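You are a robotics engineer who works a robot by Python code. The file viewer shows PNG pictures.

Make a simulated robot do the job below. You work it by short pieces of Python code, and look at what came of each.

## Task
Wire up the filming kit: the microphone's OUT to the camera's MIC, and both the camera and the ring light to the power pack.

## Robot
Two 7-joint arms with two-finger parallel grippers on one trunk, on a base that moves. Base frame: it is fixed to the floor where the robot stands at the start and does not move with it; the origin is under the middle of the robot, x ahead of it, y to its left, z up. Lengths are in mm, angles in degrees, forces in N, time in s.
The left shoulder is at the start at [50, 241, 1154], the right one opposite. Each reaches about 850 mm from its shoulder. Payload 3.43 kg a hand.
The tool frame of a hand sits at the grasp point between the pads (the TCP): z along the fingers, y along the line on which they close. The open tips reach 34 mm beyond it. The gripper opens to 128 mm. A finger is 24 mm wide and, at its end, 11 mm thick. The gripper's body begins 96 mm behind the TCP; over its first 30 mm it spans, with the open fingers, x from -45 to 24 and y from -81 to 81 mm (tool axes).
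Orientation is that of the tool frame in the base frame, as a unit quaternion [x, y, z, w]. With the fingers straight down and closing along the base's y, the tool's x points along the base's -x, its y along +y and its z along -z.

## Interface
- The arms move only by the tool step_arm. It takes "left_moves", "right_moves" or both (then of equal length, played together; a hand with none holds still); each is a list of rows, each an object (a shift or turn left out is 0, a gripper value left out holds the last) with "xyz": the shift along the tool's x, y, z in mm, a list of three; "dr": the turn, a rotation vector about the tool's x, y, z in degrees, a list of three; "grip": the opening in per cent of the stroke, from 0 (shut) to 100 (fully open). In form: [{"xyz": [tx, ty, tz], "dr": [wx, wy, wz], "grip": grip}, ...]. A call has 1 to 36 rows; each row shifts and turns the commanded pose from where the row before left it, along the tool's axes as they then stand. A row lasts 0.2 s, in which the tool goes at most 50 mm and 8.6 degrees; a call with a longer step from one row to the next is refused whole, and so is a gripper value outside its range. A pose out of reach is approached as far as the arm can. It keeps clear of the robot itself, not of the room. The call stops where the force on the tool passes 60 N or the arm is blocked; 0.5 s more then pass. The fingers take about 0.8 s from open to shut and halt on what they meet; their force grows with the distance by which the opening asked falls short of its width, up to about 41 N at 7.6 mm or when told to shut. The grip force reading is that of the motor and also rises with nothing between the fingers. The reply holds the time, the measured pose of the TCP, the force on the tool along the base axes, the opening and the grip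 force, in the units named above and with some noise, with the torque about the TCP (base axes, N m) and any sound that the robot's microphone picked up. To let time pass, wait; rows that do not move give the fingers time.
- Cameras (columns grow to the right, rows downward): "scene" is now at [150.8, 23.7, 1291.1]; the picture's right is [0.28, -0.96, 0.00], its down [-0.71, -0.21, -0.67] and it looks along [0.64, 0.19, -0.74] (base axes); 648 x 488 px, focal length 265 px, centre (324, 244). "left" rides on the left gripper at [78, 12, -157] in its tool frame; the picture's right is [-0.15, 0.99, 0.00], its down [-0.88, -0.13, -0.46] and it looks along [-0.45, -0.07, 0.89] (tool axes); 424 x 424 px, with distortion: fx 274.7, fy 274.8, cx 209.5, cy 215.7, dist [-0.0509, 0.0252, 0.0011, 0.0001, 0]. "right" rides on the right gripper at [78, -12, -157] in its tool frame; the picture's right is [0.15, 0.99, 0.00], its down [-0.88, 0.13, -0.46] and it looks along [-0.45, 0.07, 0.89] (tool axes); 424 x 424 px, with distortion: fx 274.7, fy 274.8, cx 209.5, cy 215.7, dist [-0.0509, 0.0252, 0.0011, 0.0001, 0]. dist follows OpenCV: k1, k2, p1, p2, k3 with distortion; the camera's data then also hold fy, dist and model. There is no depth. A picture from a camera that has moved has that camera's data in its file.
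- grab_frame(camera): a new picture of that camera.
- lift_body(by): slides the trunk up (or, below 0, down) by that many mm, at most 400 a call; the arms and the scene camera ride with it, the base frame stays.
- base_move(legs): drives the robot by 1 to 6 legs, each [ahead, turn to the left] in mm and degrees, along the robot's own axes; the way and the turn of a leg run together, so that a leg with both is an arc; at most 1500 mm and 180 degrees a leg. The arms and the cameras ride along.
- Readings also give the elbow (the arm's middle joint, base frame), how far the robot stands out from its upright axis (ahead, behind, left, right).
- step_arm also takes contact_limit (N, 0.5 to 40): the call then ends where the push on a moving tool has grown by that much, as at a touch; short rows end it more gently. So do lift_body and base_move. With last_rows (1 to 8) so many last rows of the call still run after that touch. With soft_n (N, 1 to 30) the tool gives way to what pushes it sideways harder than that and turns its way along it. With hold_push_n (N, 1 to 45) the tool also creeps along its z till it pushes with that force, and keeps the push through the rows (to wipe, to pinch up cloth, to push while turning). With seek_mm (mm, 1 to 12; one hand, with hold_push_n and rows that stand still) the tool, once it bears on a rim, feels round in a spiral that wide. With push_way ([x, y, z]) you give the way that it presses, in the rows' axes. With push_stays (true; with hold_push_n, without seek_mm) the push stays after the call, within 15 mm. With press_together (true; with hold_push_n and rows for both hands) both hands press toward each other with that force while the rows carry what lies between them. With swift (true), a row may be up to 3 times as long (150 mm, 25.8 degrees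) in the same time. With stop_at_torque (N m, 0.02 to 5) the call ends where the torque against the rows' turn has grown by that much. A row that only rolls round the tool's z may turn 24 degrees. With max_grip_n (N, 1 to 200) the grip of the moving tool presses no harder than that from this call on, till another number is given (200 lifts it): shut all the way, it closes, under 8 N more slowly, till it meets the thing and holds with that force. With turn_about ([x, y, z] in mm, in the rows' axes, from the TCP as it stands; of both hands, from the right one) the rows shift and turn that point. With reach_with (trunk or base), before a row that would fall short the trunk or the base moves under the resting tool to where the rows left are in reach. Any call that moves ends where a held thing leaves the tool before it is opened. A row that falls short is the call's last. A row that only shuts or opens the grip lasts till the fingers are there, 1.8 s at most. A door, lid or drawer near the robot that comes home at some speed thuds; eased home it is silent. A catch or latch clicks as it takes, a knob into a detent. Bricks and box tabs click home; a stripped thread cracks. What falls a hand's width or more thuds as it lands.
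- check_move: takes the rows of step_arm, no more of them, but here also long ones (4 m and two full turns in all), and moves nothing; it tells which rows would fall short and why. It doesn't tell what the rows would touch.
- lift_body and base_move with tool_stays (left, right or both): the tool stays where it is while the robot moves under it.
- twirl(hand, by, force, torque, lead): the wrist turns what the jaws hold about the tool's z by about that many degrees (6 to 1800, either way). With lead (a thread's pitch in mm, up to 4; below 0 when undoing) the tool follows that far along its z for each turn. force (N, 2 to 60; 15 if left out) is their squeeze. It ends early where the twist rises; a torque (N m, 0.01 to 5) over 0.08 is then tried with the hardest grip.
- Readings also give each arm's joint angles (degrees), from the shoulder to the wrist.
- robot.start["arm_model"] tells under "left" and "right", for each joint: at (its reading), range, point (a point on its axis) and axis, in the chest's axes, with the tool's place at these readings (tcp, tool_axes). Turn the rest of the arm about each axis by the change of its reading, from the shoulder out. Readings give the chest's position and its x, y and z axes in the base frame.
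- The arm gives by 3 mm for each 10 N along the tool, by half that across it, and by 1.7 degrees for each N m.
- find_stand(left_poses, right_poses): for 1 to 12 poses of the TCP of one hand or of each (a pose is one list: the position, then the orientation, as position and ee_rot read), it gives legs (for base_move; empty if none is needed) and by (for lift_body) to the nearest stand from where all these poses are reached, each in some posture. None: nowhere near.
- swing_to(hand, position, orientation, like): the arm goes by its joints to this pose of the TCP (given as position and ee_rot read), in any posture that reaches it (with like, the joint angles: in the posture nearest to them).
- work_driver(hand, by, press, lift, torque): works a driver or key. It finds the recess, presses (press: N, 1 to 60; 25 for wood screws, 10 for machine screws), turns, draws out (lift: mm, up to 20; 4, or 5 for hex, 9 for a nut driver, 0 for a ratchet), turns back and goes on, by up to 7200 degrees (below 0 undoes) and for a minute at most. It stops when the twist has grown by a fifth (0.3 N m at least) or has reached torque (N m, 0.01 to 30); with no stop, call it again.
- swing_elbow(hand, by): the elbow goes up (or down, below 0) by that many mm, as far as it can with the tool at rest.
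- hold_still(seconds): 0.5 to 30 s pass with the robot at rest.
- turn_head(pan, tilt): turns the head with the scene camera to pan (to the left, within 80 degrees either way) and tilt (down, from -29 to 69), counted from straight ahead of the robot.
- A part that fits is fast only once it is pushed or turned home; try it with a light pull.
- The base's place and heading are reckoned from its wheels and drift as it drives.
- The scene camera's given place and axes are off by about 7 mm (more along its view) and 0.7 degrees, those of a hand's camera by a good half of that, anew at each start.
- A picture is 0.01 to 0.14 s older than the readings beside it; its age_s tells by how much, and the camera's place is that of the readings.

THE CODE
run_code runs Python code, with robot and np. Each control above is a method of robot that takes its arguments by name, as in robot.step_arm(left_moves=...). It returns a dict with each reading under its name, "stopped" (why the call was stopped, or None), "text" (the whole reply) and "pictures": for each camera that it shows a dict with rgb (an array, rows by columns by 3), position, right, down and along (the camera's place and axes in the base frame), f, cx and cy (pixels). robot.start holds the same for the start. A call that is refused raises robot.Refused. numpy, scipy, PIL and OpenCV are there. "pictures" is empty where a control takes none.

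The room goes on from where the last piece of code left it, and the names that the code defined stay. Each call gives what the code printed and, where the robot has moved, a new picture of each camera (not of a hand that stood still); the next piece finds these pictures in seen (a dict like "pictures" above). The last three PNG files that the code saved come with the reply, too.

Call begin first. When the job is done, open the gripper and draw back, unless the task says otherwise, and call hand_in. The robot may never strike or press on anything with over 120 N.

Request:
begin()

```text
The code runs in /workdir/runs/start0.
time_s: 0.0
left_position: [455.4, 281.6, 1148.0]
left_ee_rot: [-0.001, 1.0, -0.001, 0.001]
left_contact_force: [0.2, -0.3, -0.6]
left_torque: [-0.04, 0.0, 0.01]
left_grip_width: 128.0
left_grip_force: 0.1
left_joint angles: [126.6, 47.5, -100.2, 87.7, 114.2, -107.9, 41.9]
left_elbow: [230.9, 458.3, 1283.4]
right_position: [486.3, -116.5, 1128.4]
right_ee_rot: [0.0, 1.0, -0.001, 0.0]
right_contact_force: [0.4, 1.1, -0.3]
right_torque: [0.01, 0.02, 0.01]
right_grip_width: 127.7
right_grip_force: 0.0
right_joint angles: [114.6, 23.7, -88.3, 77.5, -69.9, 105.8, -123.0]
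right_elbow: [317.2, -348.7, 1274.3]
trunk travel left (down, up): [-325.0, 76.0]
robot x, y, heading: [-1.6, 0.8, 0.0]
stands out: [534.0, 280.0, 523.0, 410.0]
chest position: [-0.4, 1.0, 1154.5]
chest axes: [[1.0, 0.0, 0.0], [0.0, 1.0, 0.0], [0.0, 0.0, 1.0]]
head pan, tilt: [16.3, 48.1]
at 0 s; pictures: scene, right, left
```

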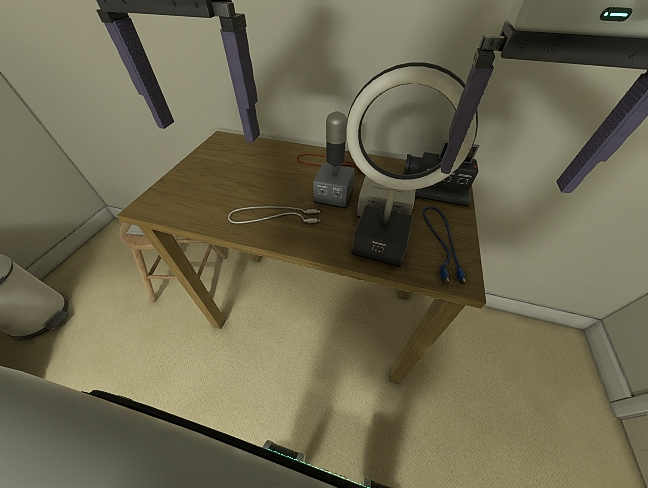

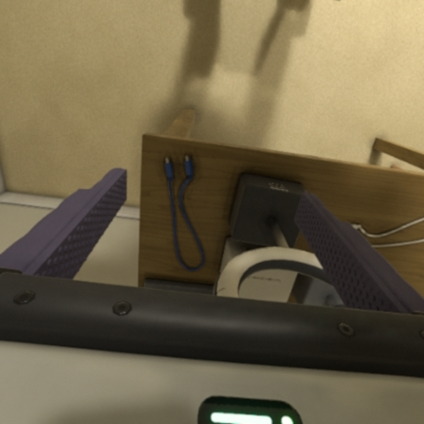

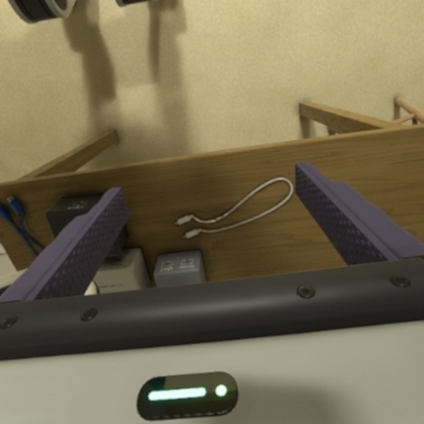

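```python
from PIL import Image
import cv2, os
print(robot.start.keys())
for k,v in robot.start['pictures'].items():
    print(k,{a:b for a,b in v.items() if a!='rgb'})
print(robot.start['arm_model'])
def save(rgb,name,box=None,s=3):
    im=Image.fromarray(np.asarray(rgb).astype(np.uint8))
    if box: im=im.crop(box)
    im=im.resize((int(im.width*s),int(im.height*s)),Image.BICUBIC)
    im.save(name)
save(robot.start['pictures']['scene']['rgb'],'a.png',(200,50,520,320),4)
print(os.getcwd(),os.listdir('.'))
```

```text
dict_keys(['stopped', 'text', 'time_s', 'left_position', 'left_ee_rot', 'left_contact_force', 'left_torque', 'left_grip_width', 'left_grip_force', 'left_joint angles', 'left_elbow', 'right_position', 'right_ee_rot', 'right_contact_force', 'right_torque', 'right_grip_width', 'right_grip_force', 'right_joint angles', 'right_elbow', 'trunk travel left (down, up)', 'robot x, y, heading', 'stands out', 'chest position', 'chest axes', 'head pan, tilt', 'pictures', 'arm_model'])
scene {'position': array([ 150.8,   23.7, 1291.1]), 'right': array([ 0.2814, -0.9596,  0.    ]), 'down': array([-0.7144, -0.2095, -0.6677]), 'along': array([ 0.6407,  0.1879, -0.7445]), 'f': 265.4, 'cx': 324.0, 'cy': 244.0, 'age_s': 0.051}
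right {'position': array([ 410.2, -129. , 1284.7]), 'right': array([-0.1465,  0.9893,  0.0016]), 'down': array([0.8797, 0.1296, 0.4574]), 'along': array([ 0.4523,  0.0684, -0.8893]), 'f': 274.7, 'cx': 209.5, 'cy': 215.7, 'fy': 274.8, 'dist': array([-0.0509,  0.0252,  0.0011,  0.0001,  0.    ]), 'model': 'radial', 'age_s': 0.047}
left {'position': array([ 377. ,  292.2, 1305.7]), 'right': array([1.456e-01, 9.894e-01, 9.000e-04]), 'down': array([ 0.88  , -0.13  ,  0.4569]), 'along': array([ 0.4521, -0.0657, -0.8896]), 'f': 274.7, 'cx': 209.5, 'cy': 215.7, 'fy': 274.8, 'dist': array([-0.0509,  0.0252,  0.0011,  0.0001,  0.    ]), 'model': 'radial', 'age_s': 0.035}
{'left': {'at': [126.62, 47.55, -100.15, 87.67, 114.22, -107.91, 41.86], 'range': [[-66.0, 170.0], [-23.0, 147.0], [-147.0, 147.0], [2.0, 144.0], [-164.0, 164.0], [-115.0, 115.0], [-172.0, 172.0]], 'point': [[50.0, 176.8, 0.0], [50.0, 241.2, 0.0], [100.4, 309.8, 37.4], [231.7, 456.6, 130.7], [310.1, 411.0, 168.0], [454.8, 281.7, 230.9], [454.8, 281.7, 175.9]], 'axis': [[0.0, -1.0, 0.0], [-0.5966, 0.0, 0.8026], [-0.5417, -0.7379, -0.4027], [0.4828, 0.119, -0.8676], [-0.7095, 0.6338, -0.3079], [-0.6661, -0.7458, -0.0002], [-0.0005, 0.0001, 1.0]], 'slides': [False, False, False, False, False, False, False], 'tcp': [454.9, 281.7, -5.1], 'tool_axes': [[-1.0, -0.0016, -0.0005], [-0.0016, 1.0, -0.0001], [0.0005, -0.0001, -1.0]]}, 'right': {'at': [114.64, 23.74, -88.32, 77.53, -69.91, 105.77, -123.05], 'range': [[-66.0, 170.0], [-23.0, 147.0], [-147.0, 147.0], [2.0, 144.0], [-164.0, 164.0], [-115.0, 115.0], [-172.0, 172.0]], 'point': [[50.0, -176.7, 0.0], [50.0, -241.1, 0.0], [127.4, -278.6, 35.5], [315.0, -347.7, 122.2], [380.1, -282.1, 154.9], [487.2, -117.5, 210.4], [487.2, -117.5, 155.4]], 'axis': [[0.0, -1.0, 0.0], [0.4169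, 0.0, -0.909], [0.832, -0.4026, 0.3816], [-0.4274, -0.0268, 0.9037], [0.5249, 0.8065, 0.2722], [-0.8381, 0.5456, -0.0001], [0.0003, 0.0003, -1.0]], 'slides': [False, False, False, False, False, False, False], 'tcp': [487.3, -117.5, -25.6], 'tool_axes': [[-1.0, 0.0002, -0.0003], [0.0002, 1.0, 0.0003], [0.0003, 0.0003, -1.0]]}}
/workdir/runs/start0 ['now.json', '.link', '.new', 'a.png', '.mark', '.shown', 'printed.txt', 'pics']
at 0 s; pictures: a.png
```

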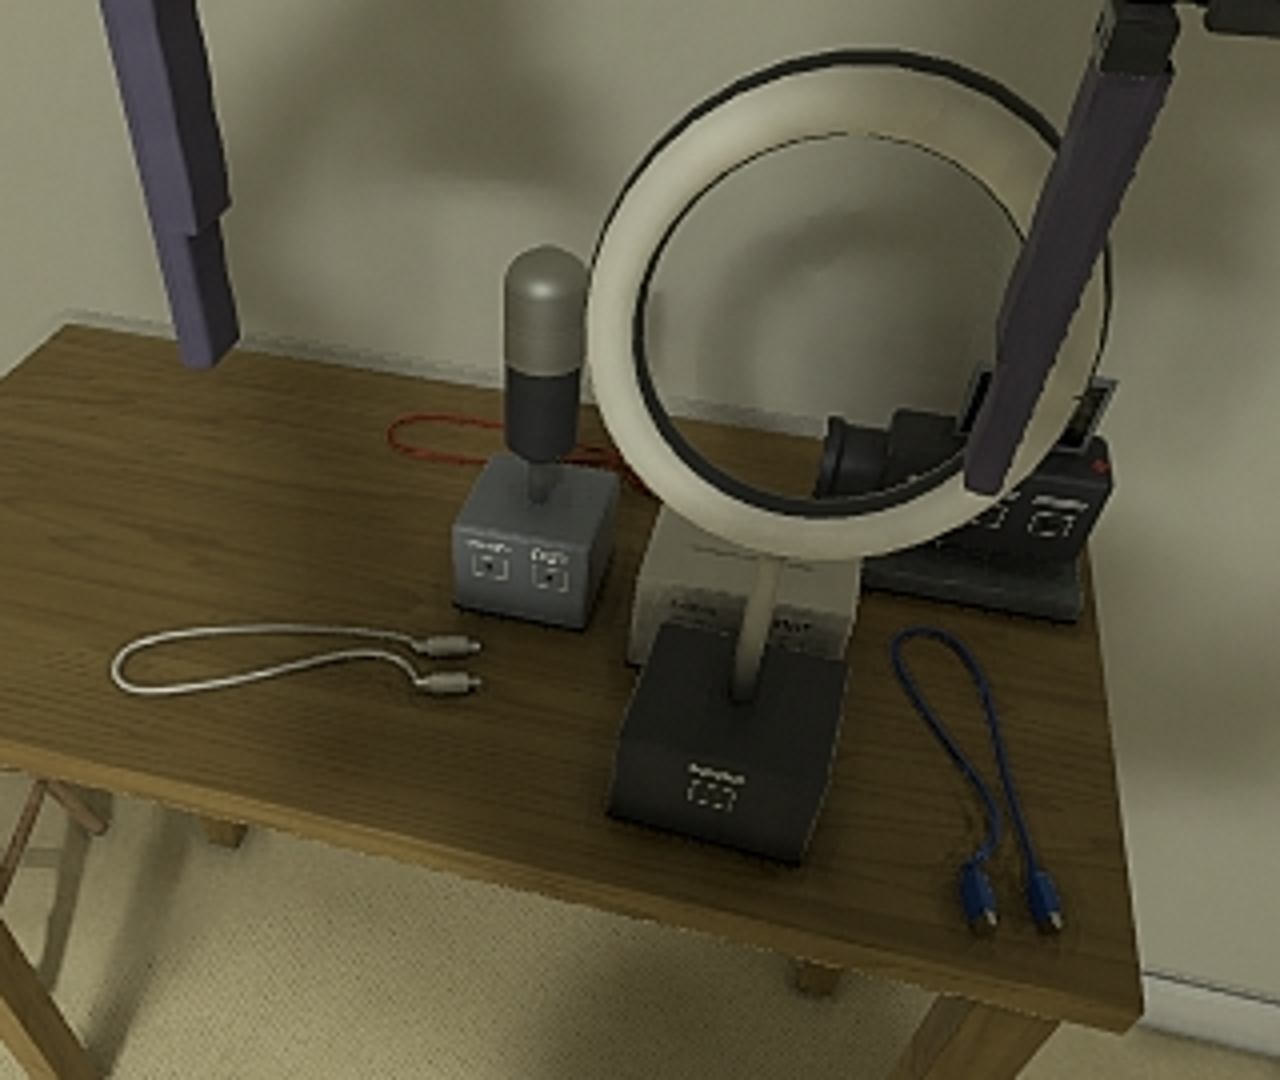

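```python
from scipy.spatial.transform import Rotation as Rot
np.set_printoptions(precision=1,suppress=True,linewidth=150)
def ray(p,u,v):
    fy=p.get('fy',p['f'])
    if 'dist' in p:
        K=np.array([[p['f'],0,p['cx']],[0,fy,p['cy']],[0,0,1.]])
        x,y=cv2.undistortPoints(np.array([[[u,v]]],float),K,np.array(p['dist'],float))[0,0]
    else:
        x,y=(u-p['cx'])/p['f'],(v-p['cy'])/fy
    d=np.array(p['right'])*x+np.array(p['down'])*y+np.array(p['along'])
    return np.array(p['position'],float),d/np.linalg.norm(d)
def proj(p,X):
    X=np.atleast_2d(np.array(X,float))-p['position']
    c=np.stack([X@p['right'],X@p['down'],X@p['along']],1)
    fy=p.get('fy',p['f'])
    K=np.array([[p['f'],0,p['cx']],[0,fy,p['cy']],[0,0,1.]])
    return cv2.projectPoints(c,np.zeros(3),np.zeros(3),K,np.array(p.get('dist',np.zeros(5)),float))[0][:,0]
def tri(*obs):
    A=np.zeros((3,3));b=np.zeros(3);rs=[]
    for p,u,v in obs:
        o,d=ray(p,u,v);M=np.eye(3)-np.outer(d,d);A+=M;b+=M@o;rs.append((o,M))
    X=np.linalg.solve(A,b)
    return X,np.array([np.linalg.norm(M@(X-o)) for o,M in rs])
def onz(p,u,v,z):
    o,d=ray(p,u,v);return o+d*(z-o[2])/d[2]
def onx(p,u,v,x):
    o,d=ray(p,u,v);return o+d*(x-o[0])/d[0]
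P0=robot.start['pictures']
S,Lc,Rc=P0['scene'],P0['left'],P0['right']
print('corner',tri((S,485,302),(Rc,143,135)))
print('blue1',tri((S,446,280),(Rc,189,160)))
print('blue2',tri((S,462,280),(Rc,168,160)))
print('white1',tri((S,313,211),(Lc,193,233)))
print('white2',tri((S,312,221),(Lc,185,219)))
save(Lc['rgb'],'b.png',None,2.5);save(Rc['rgb'],'c.png',None,2.5)
```

```text
corner (array([ 522.8, -229.6,  783.9]), array([3., 3.]))
blue1 (array([ 553. , -144.8,  792. ]), array([0.3, 0.3]))
blue2 (array([ 558.8, -180.2,  795.6]), array([2.9, 2.9]))
white1 (array([670.6, 211.6, 806.9]), array([5., 5.]))
white2 (array([634.6, 201.7, 805.6]), array([3.7, 3.7]))
at 0 s; pictures: b.png, c.png
```

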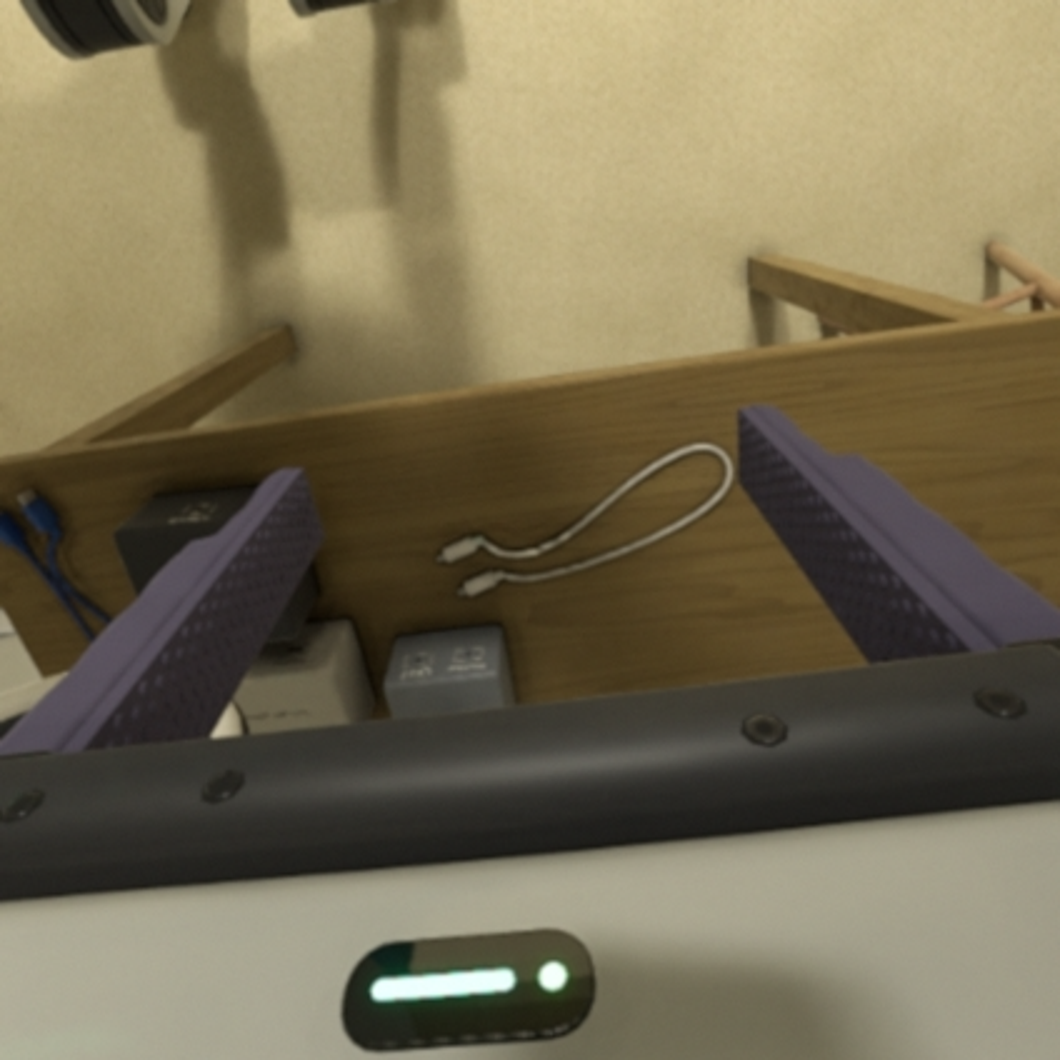

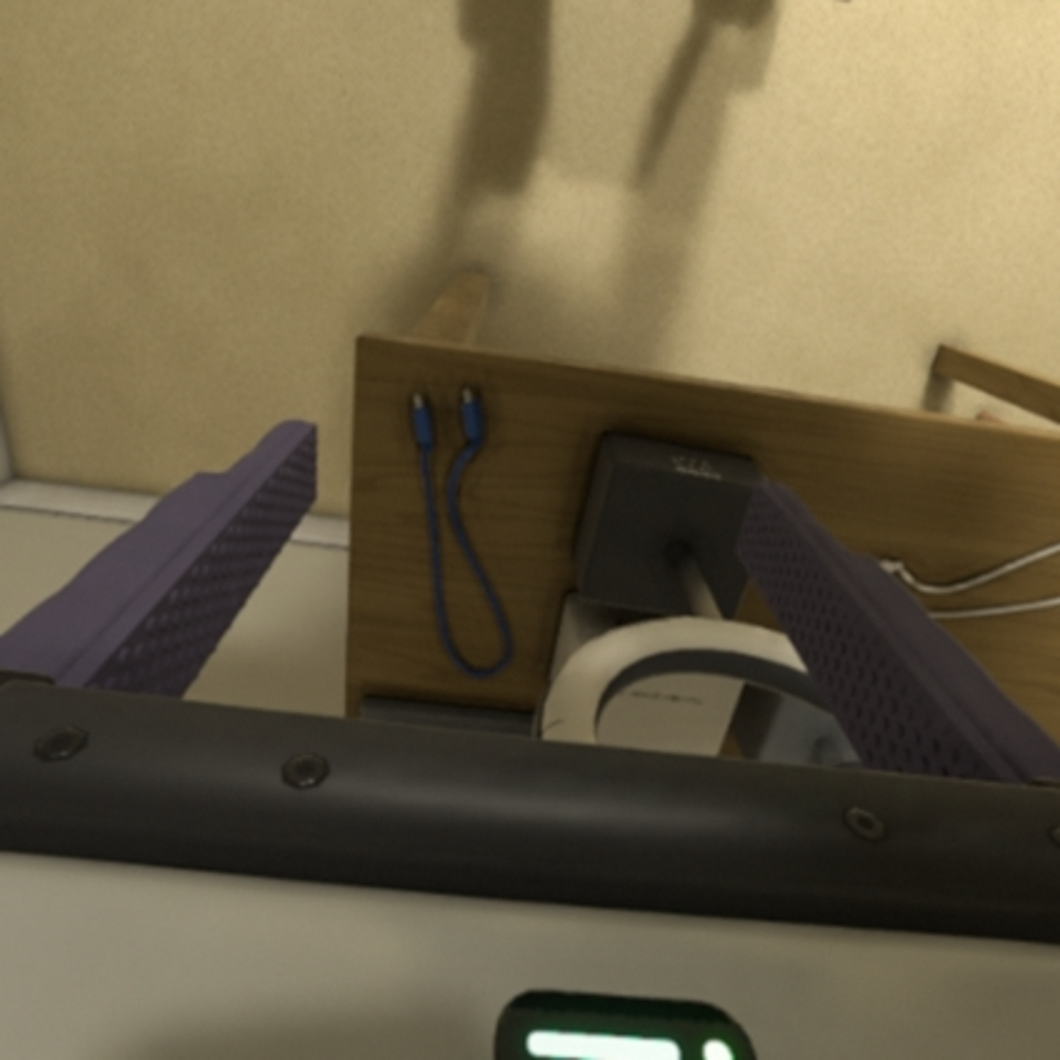

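```python
for n,(u,v) in dict(rl1=(352,253),rl2=(401,265),pp1=(357,215),mic1=(313,201),mic2=(346,207),cam2=(470,205),cam1=(416,196),tbl_fl=(118,217),tbl_bl=(217,131),tbl_fr=(485,302),red1=(297,159),whiteloop=(228,218),blueloop=(430,207)).items():
    print(n,onz(S,u,v,790))
print('ring top',onx(S,418,62,640),'ring bot',onx(S,408,190,640),onx(S,347,130,640),onx(S,478,125,640))
print('mic top',onx(S,336,111,790))
r=robot.turn_head(pan=0,tilt=35)
print(r['text'])
def avg(cam,n=4):
    ps=[robot.grab_frame(camera=cam)['pictures'][cam] for i in range(n)]
    p=dict(ps[-1]);p['rgb']=np.mean([q['rgb'].astype(float) for q in ps],0)
    for k in ['position','right','down','along']: p[k]=np.mean([q[k] for q in ps],0)
    return p
S1=avg('scene')
save(S1['rgb'],'a.png',(160,130,480,370),4)
```

```text
rl1 [572.9  75.7 790. ]
rl2 [569.2 -43.6 790. ]
pp1 [713.2  92.  790. ]
mic1 [737.3 229.7 790. ]
mic2 [738.2 129.5 790. ]
cam2 [ 848.9 -216.   790. ]
cam1 [847.7 -62.1 790. ]
tbl_fl [517.4 730.3 790. ]
tbl_bl [1056.1  746.7  790. ]
tbl_fr [ 519.6 -223.9  790. ]
red1 [944.8 356.7 790. ]
whiteloop [600.1 433.6 790. ]
blueloop [ 806.7 -104.1  790. ]
ring top [ 640.    20.4 1177.1] ring bot [640.  -17.2 950.9] [ 640.   121.7 1060.7] [ 640.   -95.9 1097.4]
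mic top [ 790.   181.4 1032.1]
time_s: 1.2
left_position: [455.4, 281.6, 1148.0]
left_ee_rot: [-0.001, 1.0, -0.001, 0.001]
left_contact_force: [-0.1, -0.8, 0.9]
left_torque: [0.01, 0.01, 0.0]
left_grip_width: 128.0
left_grip_force: 0.0
left_joint angles: [126.6, 47.5, -100.2, 87.7, 114.2, -107.9, 41.9]
left_elbow: [230.9, 458.3, 1283.4]
right_position: [486.3, -116.5, 1128.4]
right_ee_rot: [0.0, 1.0, -0.001, 0.0]
right_contact_force: [-0.4, 0.4, 0.6]
right_torque: [0.01, 0.04, 0.01]
right_grip_width: 127.7
right_grip_force: 0.0
right_joint angles: [114.6, 23.7, -88.3, 77.5, -69.9, 105.8, -123.1]
right_elbow: [317.2, -348.7, 1274.3]
trunk travel left (down, up): [-325.0, 76.0]
robot x, y, heading: [-1.6, 0.8, 0.0]
stands out: [534.0, 280.0, 523.0, 410.0]
chest position: [-0.4, 1.0, 1154.4]
chest axes: [[1.0, 0.0, 0.0], [0.0, 1.0, 0.0], [0.0, 0.0, 1.0]]
head pan, tilt: [0.0, 35.1]
at 1 s; pictures: scene, a.png
```

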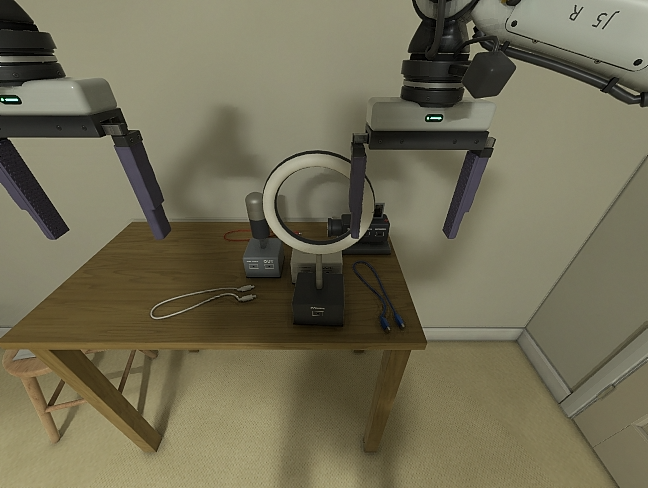

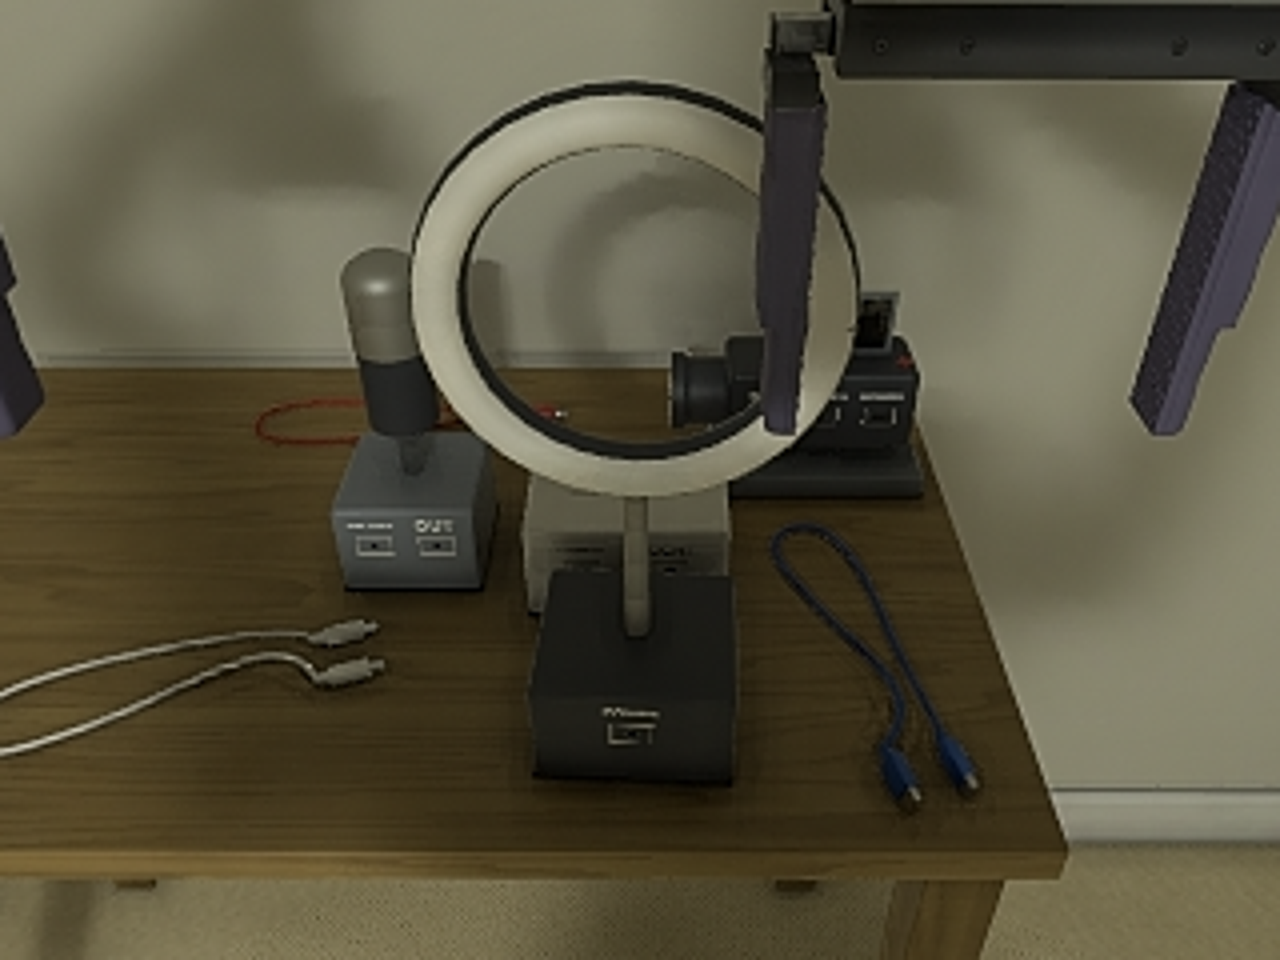

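```python
ST={}
def upd(r):
    ST.update({k:v for k,v in r.items() if k not in('pictures',)});return r
upd(r)
def pose(h): return np.array(ST[h+'_position'],float),Rot.from_quat(ST[h+'_ee_rot'])
R0=Rot.from_quat([0,1,0,0])
def ori(yaw=0,tilt=0,roll=0):
    # fingers down, tilted forward by tilt, heading yaw (left +), roll about tool z
    return Rot.from_euler('z',yaw,degrees=True)*Rot.from_euler('y',-tilt,degrees=True)*R0*Rot.from_euler('z',roll,degrees=True)
def mkrows(p0,Ra,wps,step=30,astep=6,n=None):
    rows=[];p=p0.copy();R=Ra
    for (p1,R1) in wps:
        p1=np.array(p1,float);R1=R if R1 is None else R1
        rv=(R.inv()*R1).as_rotvec(degrees=True)
        k=n or max(1,int(np.ceil(max(np.linalg.norm(p1-p)/step,np.linalg.norm(rv)/astep))))
        d=(p1-p)/k
        for i in range(k):
            rows.append({'xyz':[float(x) for x in R.inv().apply(d)],'dr':[float(x) for x in rv/k]})
            R=R*Rot.from_rotvec(rv/k,degrees=True)
        p=p1
    return rows
def brief(h=None):
    for a in ([h] if h else ['left','right']):
        p,R=pose(a)
        print(a,'p',p,'z',np.round(R.apply([0,0,1]),3).tolist(),'y',np.round(R.apply([0,1,0]),3).tolist(),'F',ST[a+'_contact_force'],'T',ST[a+'_torque'],'w',ST[a+'_grip_width'],ST[a+'_grip_force'],'J',ST[a+'_joint angles'],'el',ST[a+'_elbow'])
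    if ST.get('stopped'): print('STOPPED:',ST['stopped'])
    extra=[l for l in ST['text'].split('\n') if not l.startswith(('time_s','left_','right_','trunk travel','robot x','stands out','chest ','head pan'))]
    if extra: print('  >>',extra)
def path(h,wps,step=30,astep=6,grip=None,quiet=False,**kw):
    p,R=pose(h);rows=mkrows(p,R,wps,step,astep)
    if grip is not None: rows[0]['grip']=grip
    for i in range(0,len(rows),36):
        r=upd(robot.step_arm(**{h+'_moves':rows[i:i+36]},**kw))
        if r['stopped']: break
    if not quiet or r['stopped']: brief(h)
    return r
def go(h,p,R=None,**kw): return path(h,[(p,R)],**kw)
def rel(h,d,**kw): return go(h,pose(h)[0]+np.array(d,float),**kw)
def chk(h,wps):
    p,R=pose(h);rows=mkrows(p,R,wps,60,12)
    print(robot.check_move(**{h+'_moves':rows[:36]})['text'])
def grip(h,g,**kw):
    r=upd(robot.step_arm(**{h+'_moves':[{'grip':g},{},{}]},**kw));brief(h);return r
def still(s=0.6): return upd(robot.hold_still(seconds=s))
chk('left',[([560,330,950],ori(-20,30))])
chk('right',[([470,-250,1000],ori(20,30))])
```

```text
every row is in reach
every row is in reach
at 1 s; pictures: scene
```

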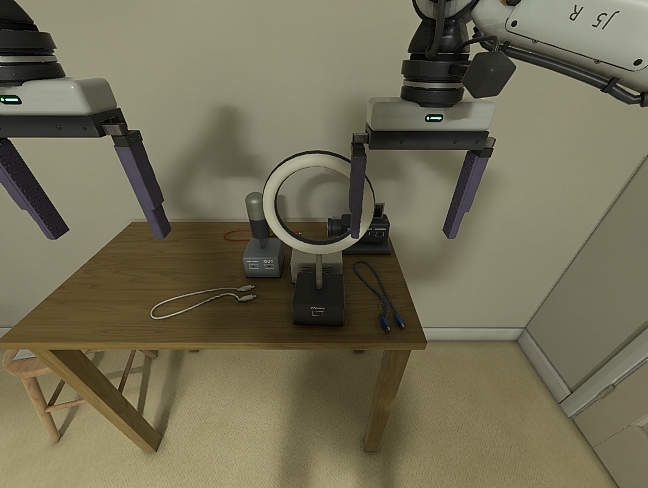

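```python
go('left',[600,300,900],ori(-25,30))
go('right',[520,-230,900],ori(10,30))
L1=avg('left');R1=avg('right')
save(L1['rgb'][::-1,::-1],'a.png',None,2.7);save(R1['rgb'][::-1,::-1],'b.png',None,2.7)
```

```text
left p [600.6 299.1 897.6] z [0.453, -0.212, -0.866] y [0.426, 0.905, 0.001] F [-0.5, -0.8, -0.7] T [0.01, 0.02, 0.01] w 128.0 0.1 J [93.9, 57.3, -104.5, 90.4, 87.1, -49.1, 9.7] el [231.6, 494.1, 1158.6]
  >> ["left joints allow a turn about the tool's z of: [180.0, -160.0]"]
right p [ 520.1 -229.3  900.2] z [0.494, 0.09, -0.865] y [-0.176, 0.984, 0.002] F [-0.2, 0.3, 0.6] T [-0.02, 0.02, 0.01] w 127.7 0.0 J [90.9, 57.7, -100.8, 115.9, -119.0, 62.1, -123.4] el [230.7, -494.6, 1154.6]
  >> ["right joints allow a turn about the tool's z of: [350.0, -50.0]"]
at 6 s; pictures: scene, right, left, a.png, b.png
```

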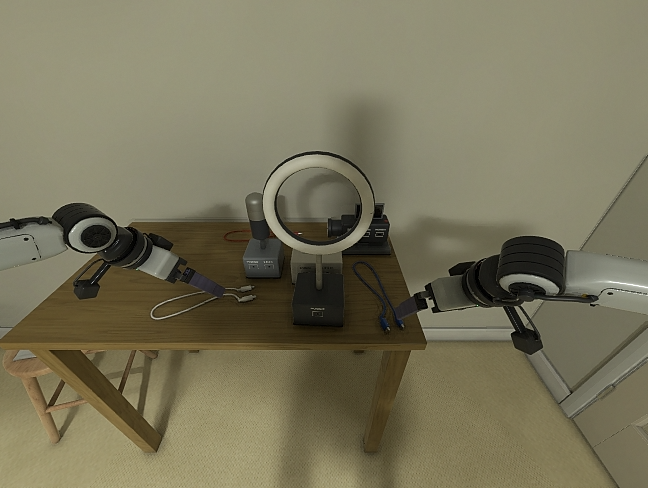

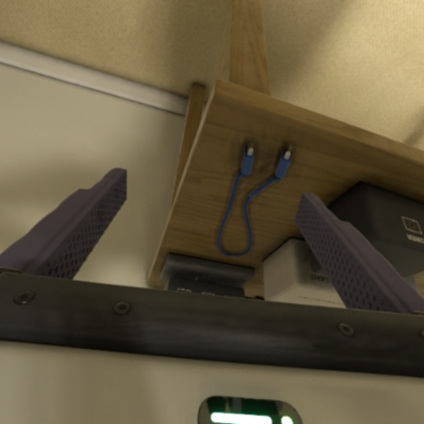

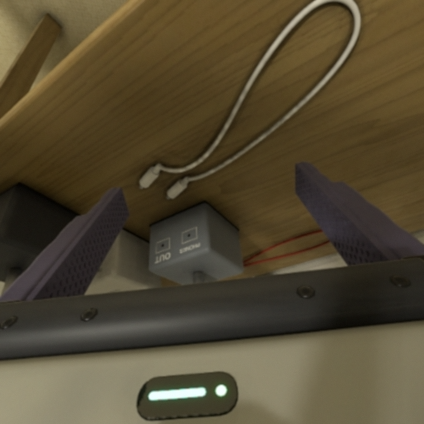

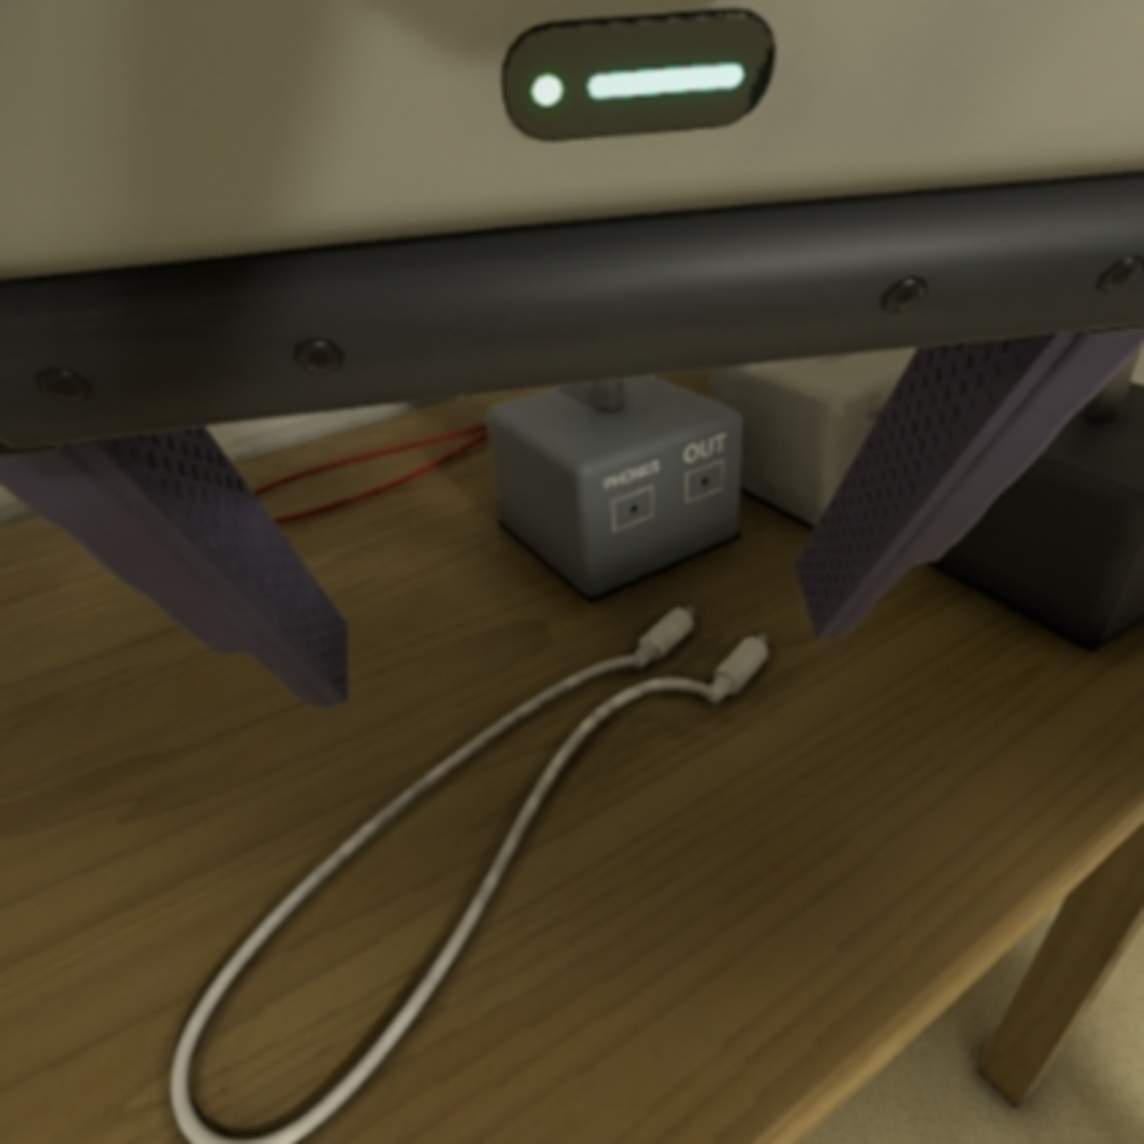

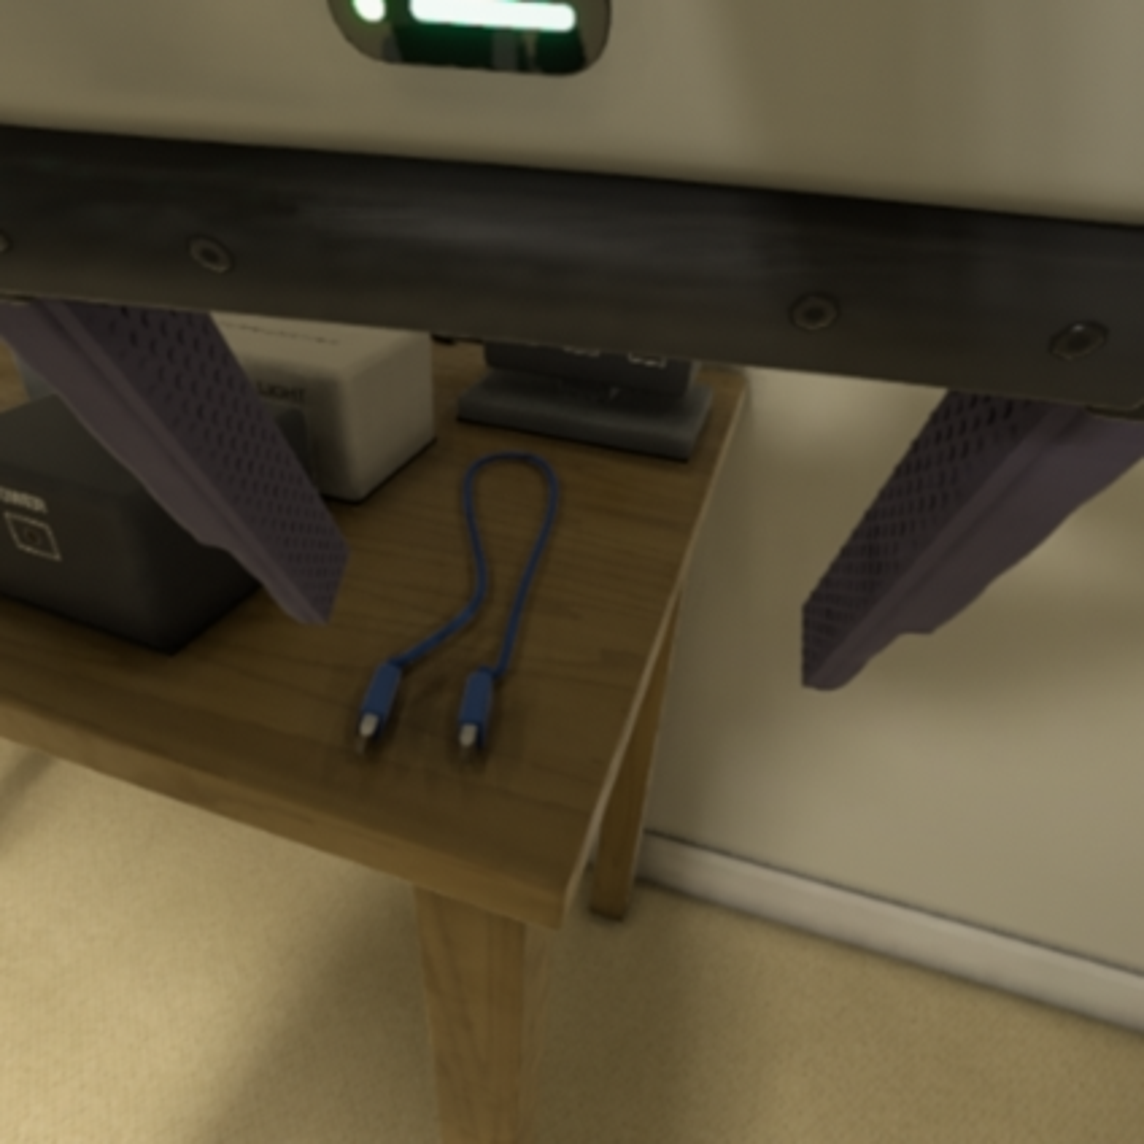

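```python
from PIL import ImageDraw
def sample(p,X):
    sh=X.shape[:2];uv=proj(p,X.reshape(-1,3)).reshape(*sh,2).astype(np.float32)
    return cv2.remap(np.asarray(p['rgb'],np.float32),uv[...,0],uv[...,1],cv2.INTER_CUBIC)
def enh(a,g=1.0,lo=None,hi=None):
    lo=np.percentile(a,0.3) if lo is None else lo;hi=np.percentile(a,99.8) if hi is None else hi
    return (np.clip((a-lo)/(hi-lo),0,1)**g*255).astype(np.uint8)
def ortho(p,z,xr,yr,s,name=None,grid=50,g=0.8):
    xs=np.arange(xr[1],xr[0],-1/s);ys=np.arange(yr[1],yr[0],-1/s)
    Y,X=np.meshgrid(ys,xs);im=Image.fromarray(enh(sample(p,np.dstack([X,Y,0*X+z])),g));d=ImageDraw.Draw(im)
    if grid:
        for x in np.arange(np.ceil(xr[0]/grid)*grid,xr[1],grid):
            d.text((1,(xr[1]-x)*s-5),str(int(x)),fill=(255,255,0))
            for y in np.arange(np.ceil(yr[0]/grid)*grid,yr[1],grid):
                u,v=(yr[1]-y)*s,(xr[1]-x)*s;d.line([u-3,v,u+3,v],fill=(0,255,255));d.line([u,v-3,u,v+3],fill=(0,255,255))
        for y in np.arange(np.ceil(yr[0]/grid)*grid,yr[1],grid): d.text(((yr[1]-y)*s-8,1),str(int(y)),fill=(255,255,0))
    if name: im.save(name)
    return im
def zoom(p,u,v,hw=30,s=10,name=None,g=0.8,flip=True,marks=None):
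    # crop with ticks labelled in original pixel coordinates
    u=int(round(u));v=int(round(v));sg=-1 if flip else 1
    a=(np.arange(2*hw*s)/s-hw)*sg
    U,V=np.meshgrid(u+a,v+a)
    im=Image.fromarray(enh(cv2.remap(np.asarray(p['rgb'],np.float32),U.astype(np.float32),V.astype(np.float32),cv2.INTER_CUBIC,borderMode=cv2.BORDER_REPLICATE),g));d=ImageDraw.Draw(im)
    st=5 if s>=8 else (10 if s>=4 else 20)
    for t in range(u-hw,u+hw+1):
        if t%st==0: x=((t-u)*sg+hw)*s;d.line([x,0,x,8],fill=(255,255,0));d.text((x-8,9),str(t),fill=(255,255,0))
    for t in range(v-hw,v+hw+1):
        if t%st==0: y=((t-v)*sg+hw)*s;d.line([0,y,8,y],fill=(255,255,0));d.text((10,y-5),str(t),fill=(255,255,0))
    if marks is not None:
        for m in marks:
            x=((m[0]-u)*sg+hw)*s;y=((m[1]-v)*sg+hw)*s;d.ellipse([x-2,y-2,x+2,y+2],fill=(255,0,0))
    if name: im.save(name)
    return im
def tile(ims,name,cols=2):
    w=max(i.width for i in ims);h=max(i.height for i in ims);rows=(len(ims)+cols-1)//cols
    o=Image.new('RGB',(w*cols,h*rows))
    for k,i in enumerate(ims): o.paste(i,((k%cols)*w,(k//cols)*h))
    o.save(name)
ortho(S1,792,(500,1080),(-260,560),1.5,'a.png')
S2=avg('scene')
zoom(S2,319,240,100,6,'b.png',flip=False)
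```

```text
at 6 s; pictures: a.png, b.png
```

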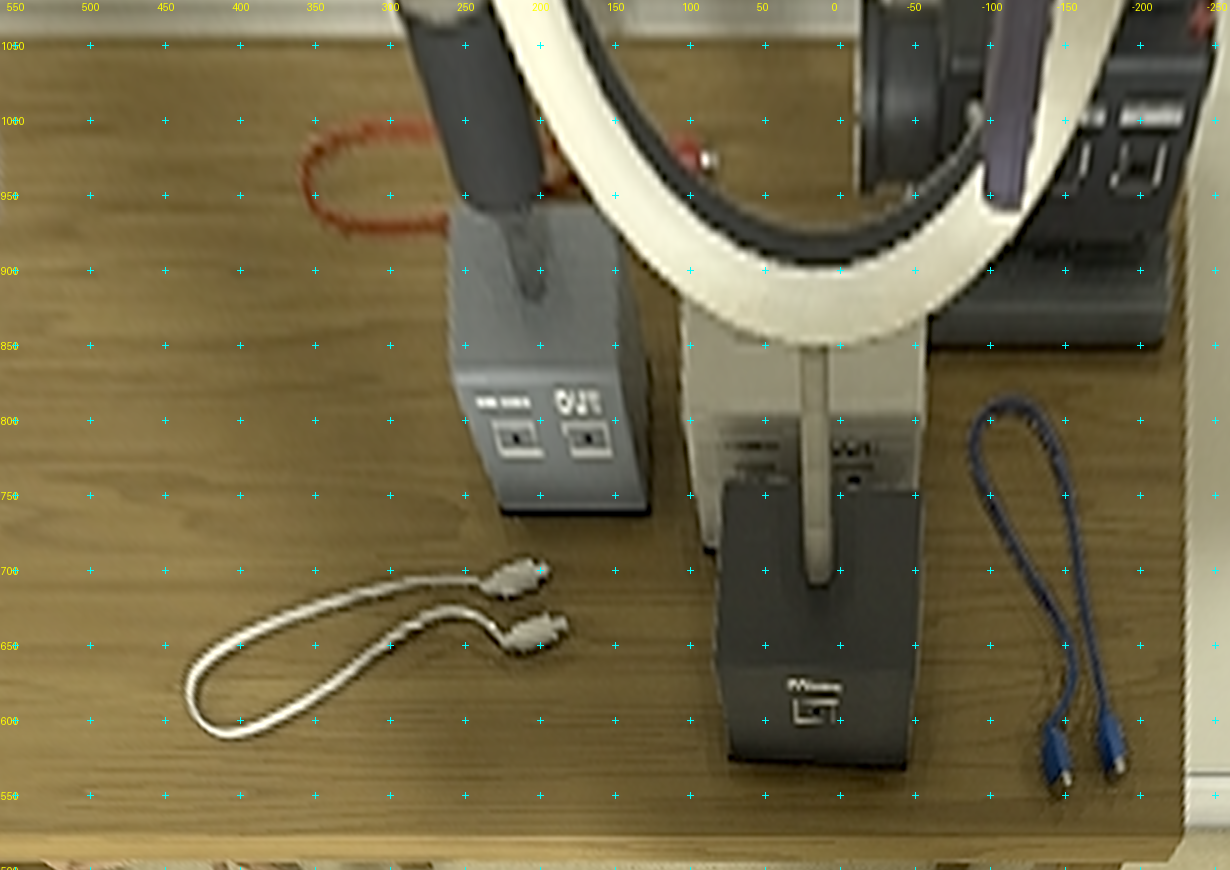

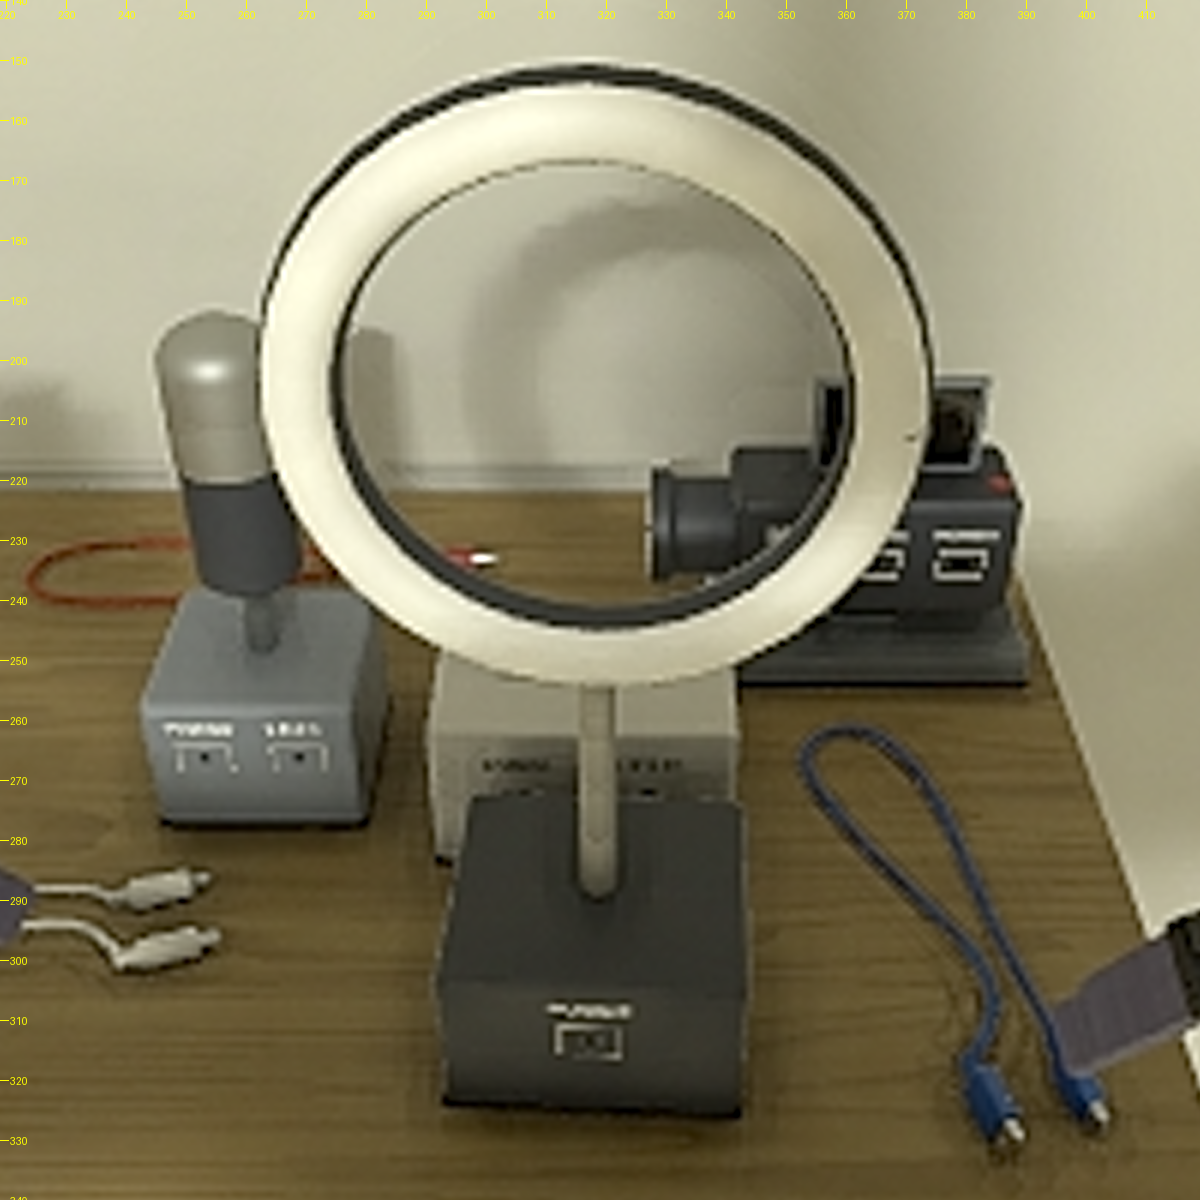

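```python
print('base top',onx(S2,317,304,570),'ring bottom',onx(S2,318,254,620),'stem foot',onx(S2,318.5,289.5,623))
wps=[([540,250,930],ori(-20,45)),([520,40,910],ori(-10,68))]
chk('left',wps+[([630,16,905],ori(-10,68)),([630,16,945],ori(-10,68)),([640,400,945],ori(10,68)),([680,620,945],ori(35,68))])
path('left',wps)
L2=avg('left')
zoom(L2,212,150,150,4,'a.png')
```

```text
base top [570.   15.5 865.5] ring bottom [620.   12.9 966.8] stem foot [623.   13.1 857.6]
every row is in reach
left p [522.   39.3 909.4] z [0.912, -0.153, -0.38] y [0.167, 0.986, 0.004] F [-0.2, -0.2, -0.5] T [0.03, 0.02, -0.01] w 128.0 0.1 J [69.9, 28.6, -101.0, 119.8, -4.3, -82.4, 95.7] el [314.2, 371.8, 1050.4]
  >> ["left joints allow a turn about the tool's z of: [320.0, -140.0]"]
at 8 s; pictures: scene, left, a.png
```

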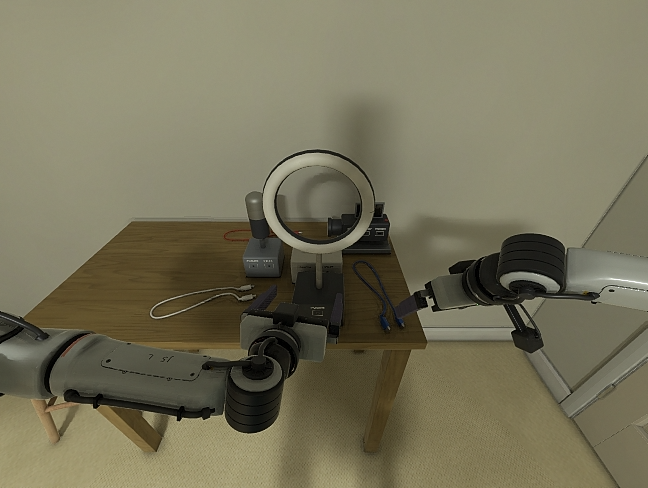

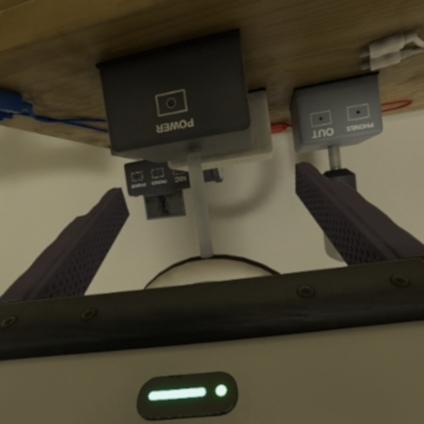

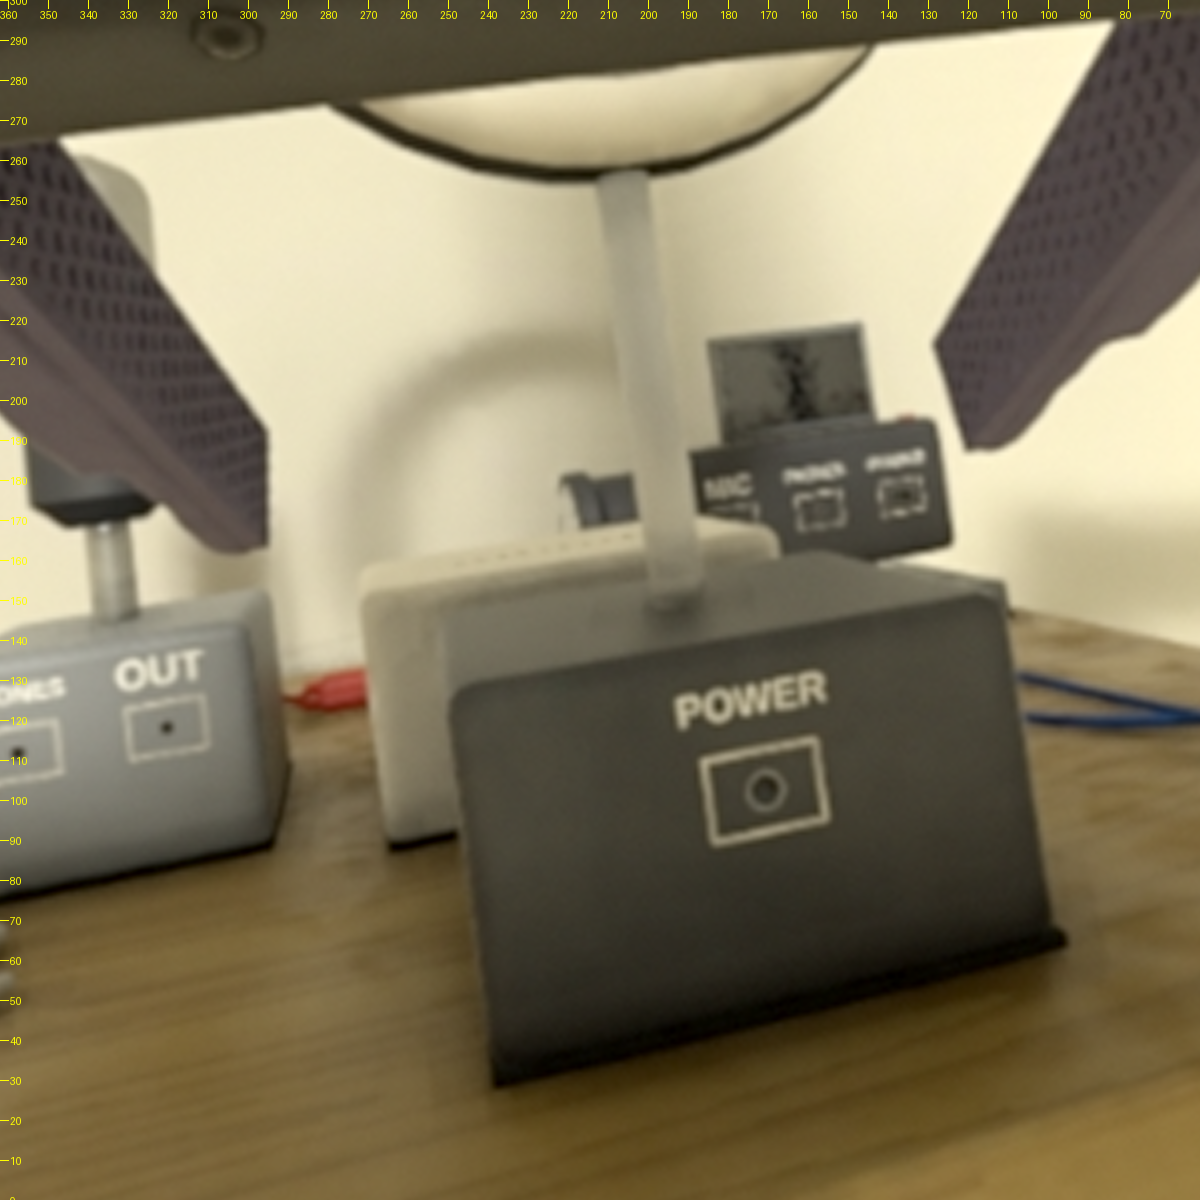

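```python
print('stem foot',tri((L2,194,149),(S2,318.5,287.5)))
print('ring port',tri((L2,170.7,102.7),(S2,317.3,313.3),(R1,411.5,225)))
print('ring port LR',tri((L2,170.7,102.7),(R1,411.5,225)))
print('mic out',tri((L2,320.5,118.3),(L1,162,245)),tri((L2,320.5,118.3),(L1,162,245),(S2,268.8,266.2)))
print('cam power',tri((L2,136.5,176.3),(S2,379,233.5)))
print('ring fl',tri((L2,238.5,28.5),(S2,292.7,324.3)),'ring fr',tri((L2,95.5,64),(S2,342.3,326.3)))
print('pack fl',tri((L2,265,87.5),(S2,291.5,284)))
print('stem top',onx(L2,206,256,628),onx(L2,200,200,628))
```

```text
stem foot (array([632.4,   9.2, 852.1]), array([4.7, 4.7]))
ring port (array([564.3,  13.5, 827.6]), array([6.2, 9.1, 4.6]))
ring port LR (array([557.7,  11.9, 826.4]), array([1.7, 1.7]))
mic out (array([724.8, 148.9, 823.3]), array([1.2, 1.2])) (array([731.2, 150.8, 826.5]), array([ 3.6,  7.9, 10.9]))
cam power (array([ 880. , -184.4,  845.5]), array([8.9, 8.9]))
ring fl (array([589.3,  73.3, 768.3]), array([4.9, 4.9])) ring fr (array([570.3, -48.8, 778.5]), array([7.3, 7.3]))
pack fl (array([730. ,  90.2, 772.2]), array([4.6, 4.6]))
stem top [628.    2.2 963.9] [628.    4.4 904. ]
at 8 s; pictures: none, as the robot has not moved
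```

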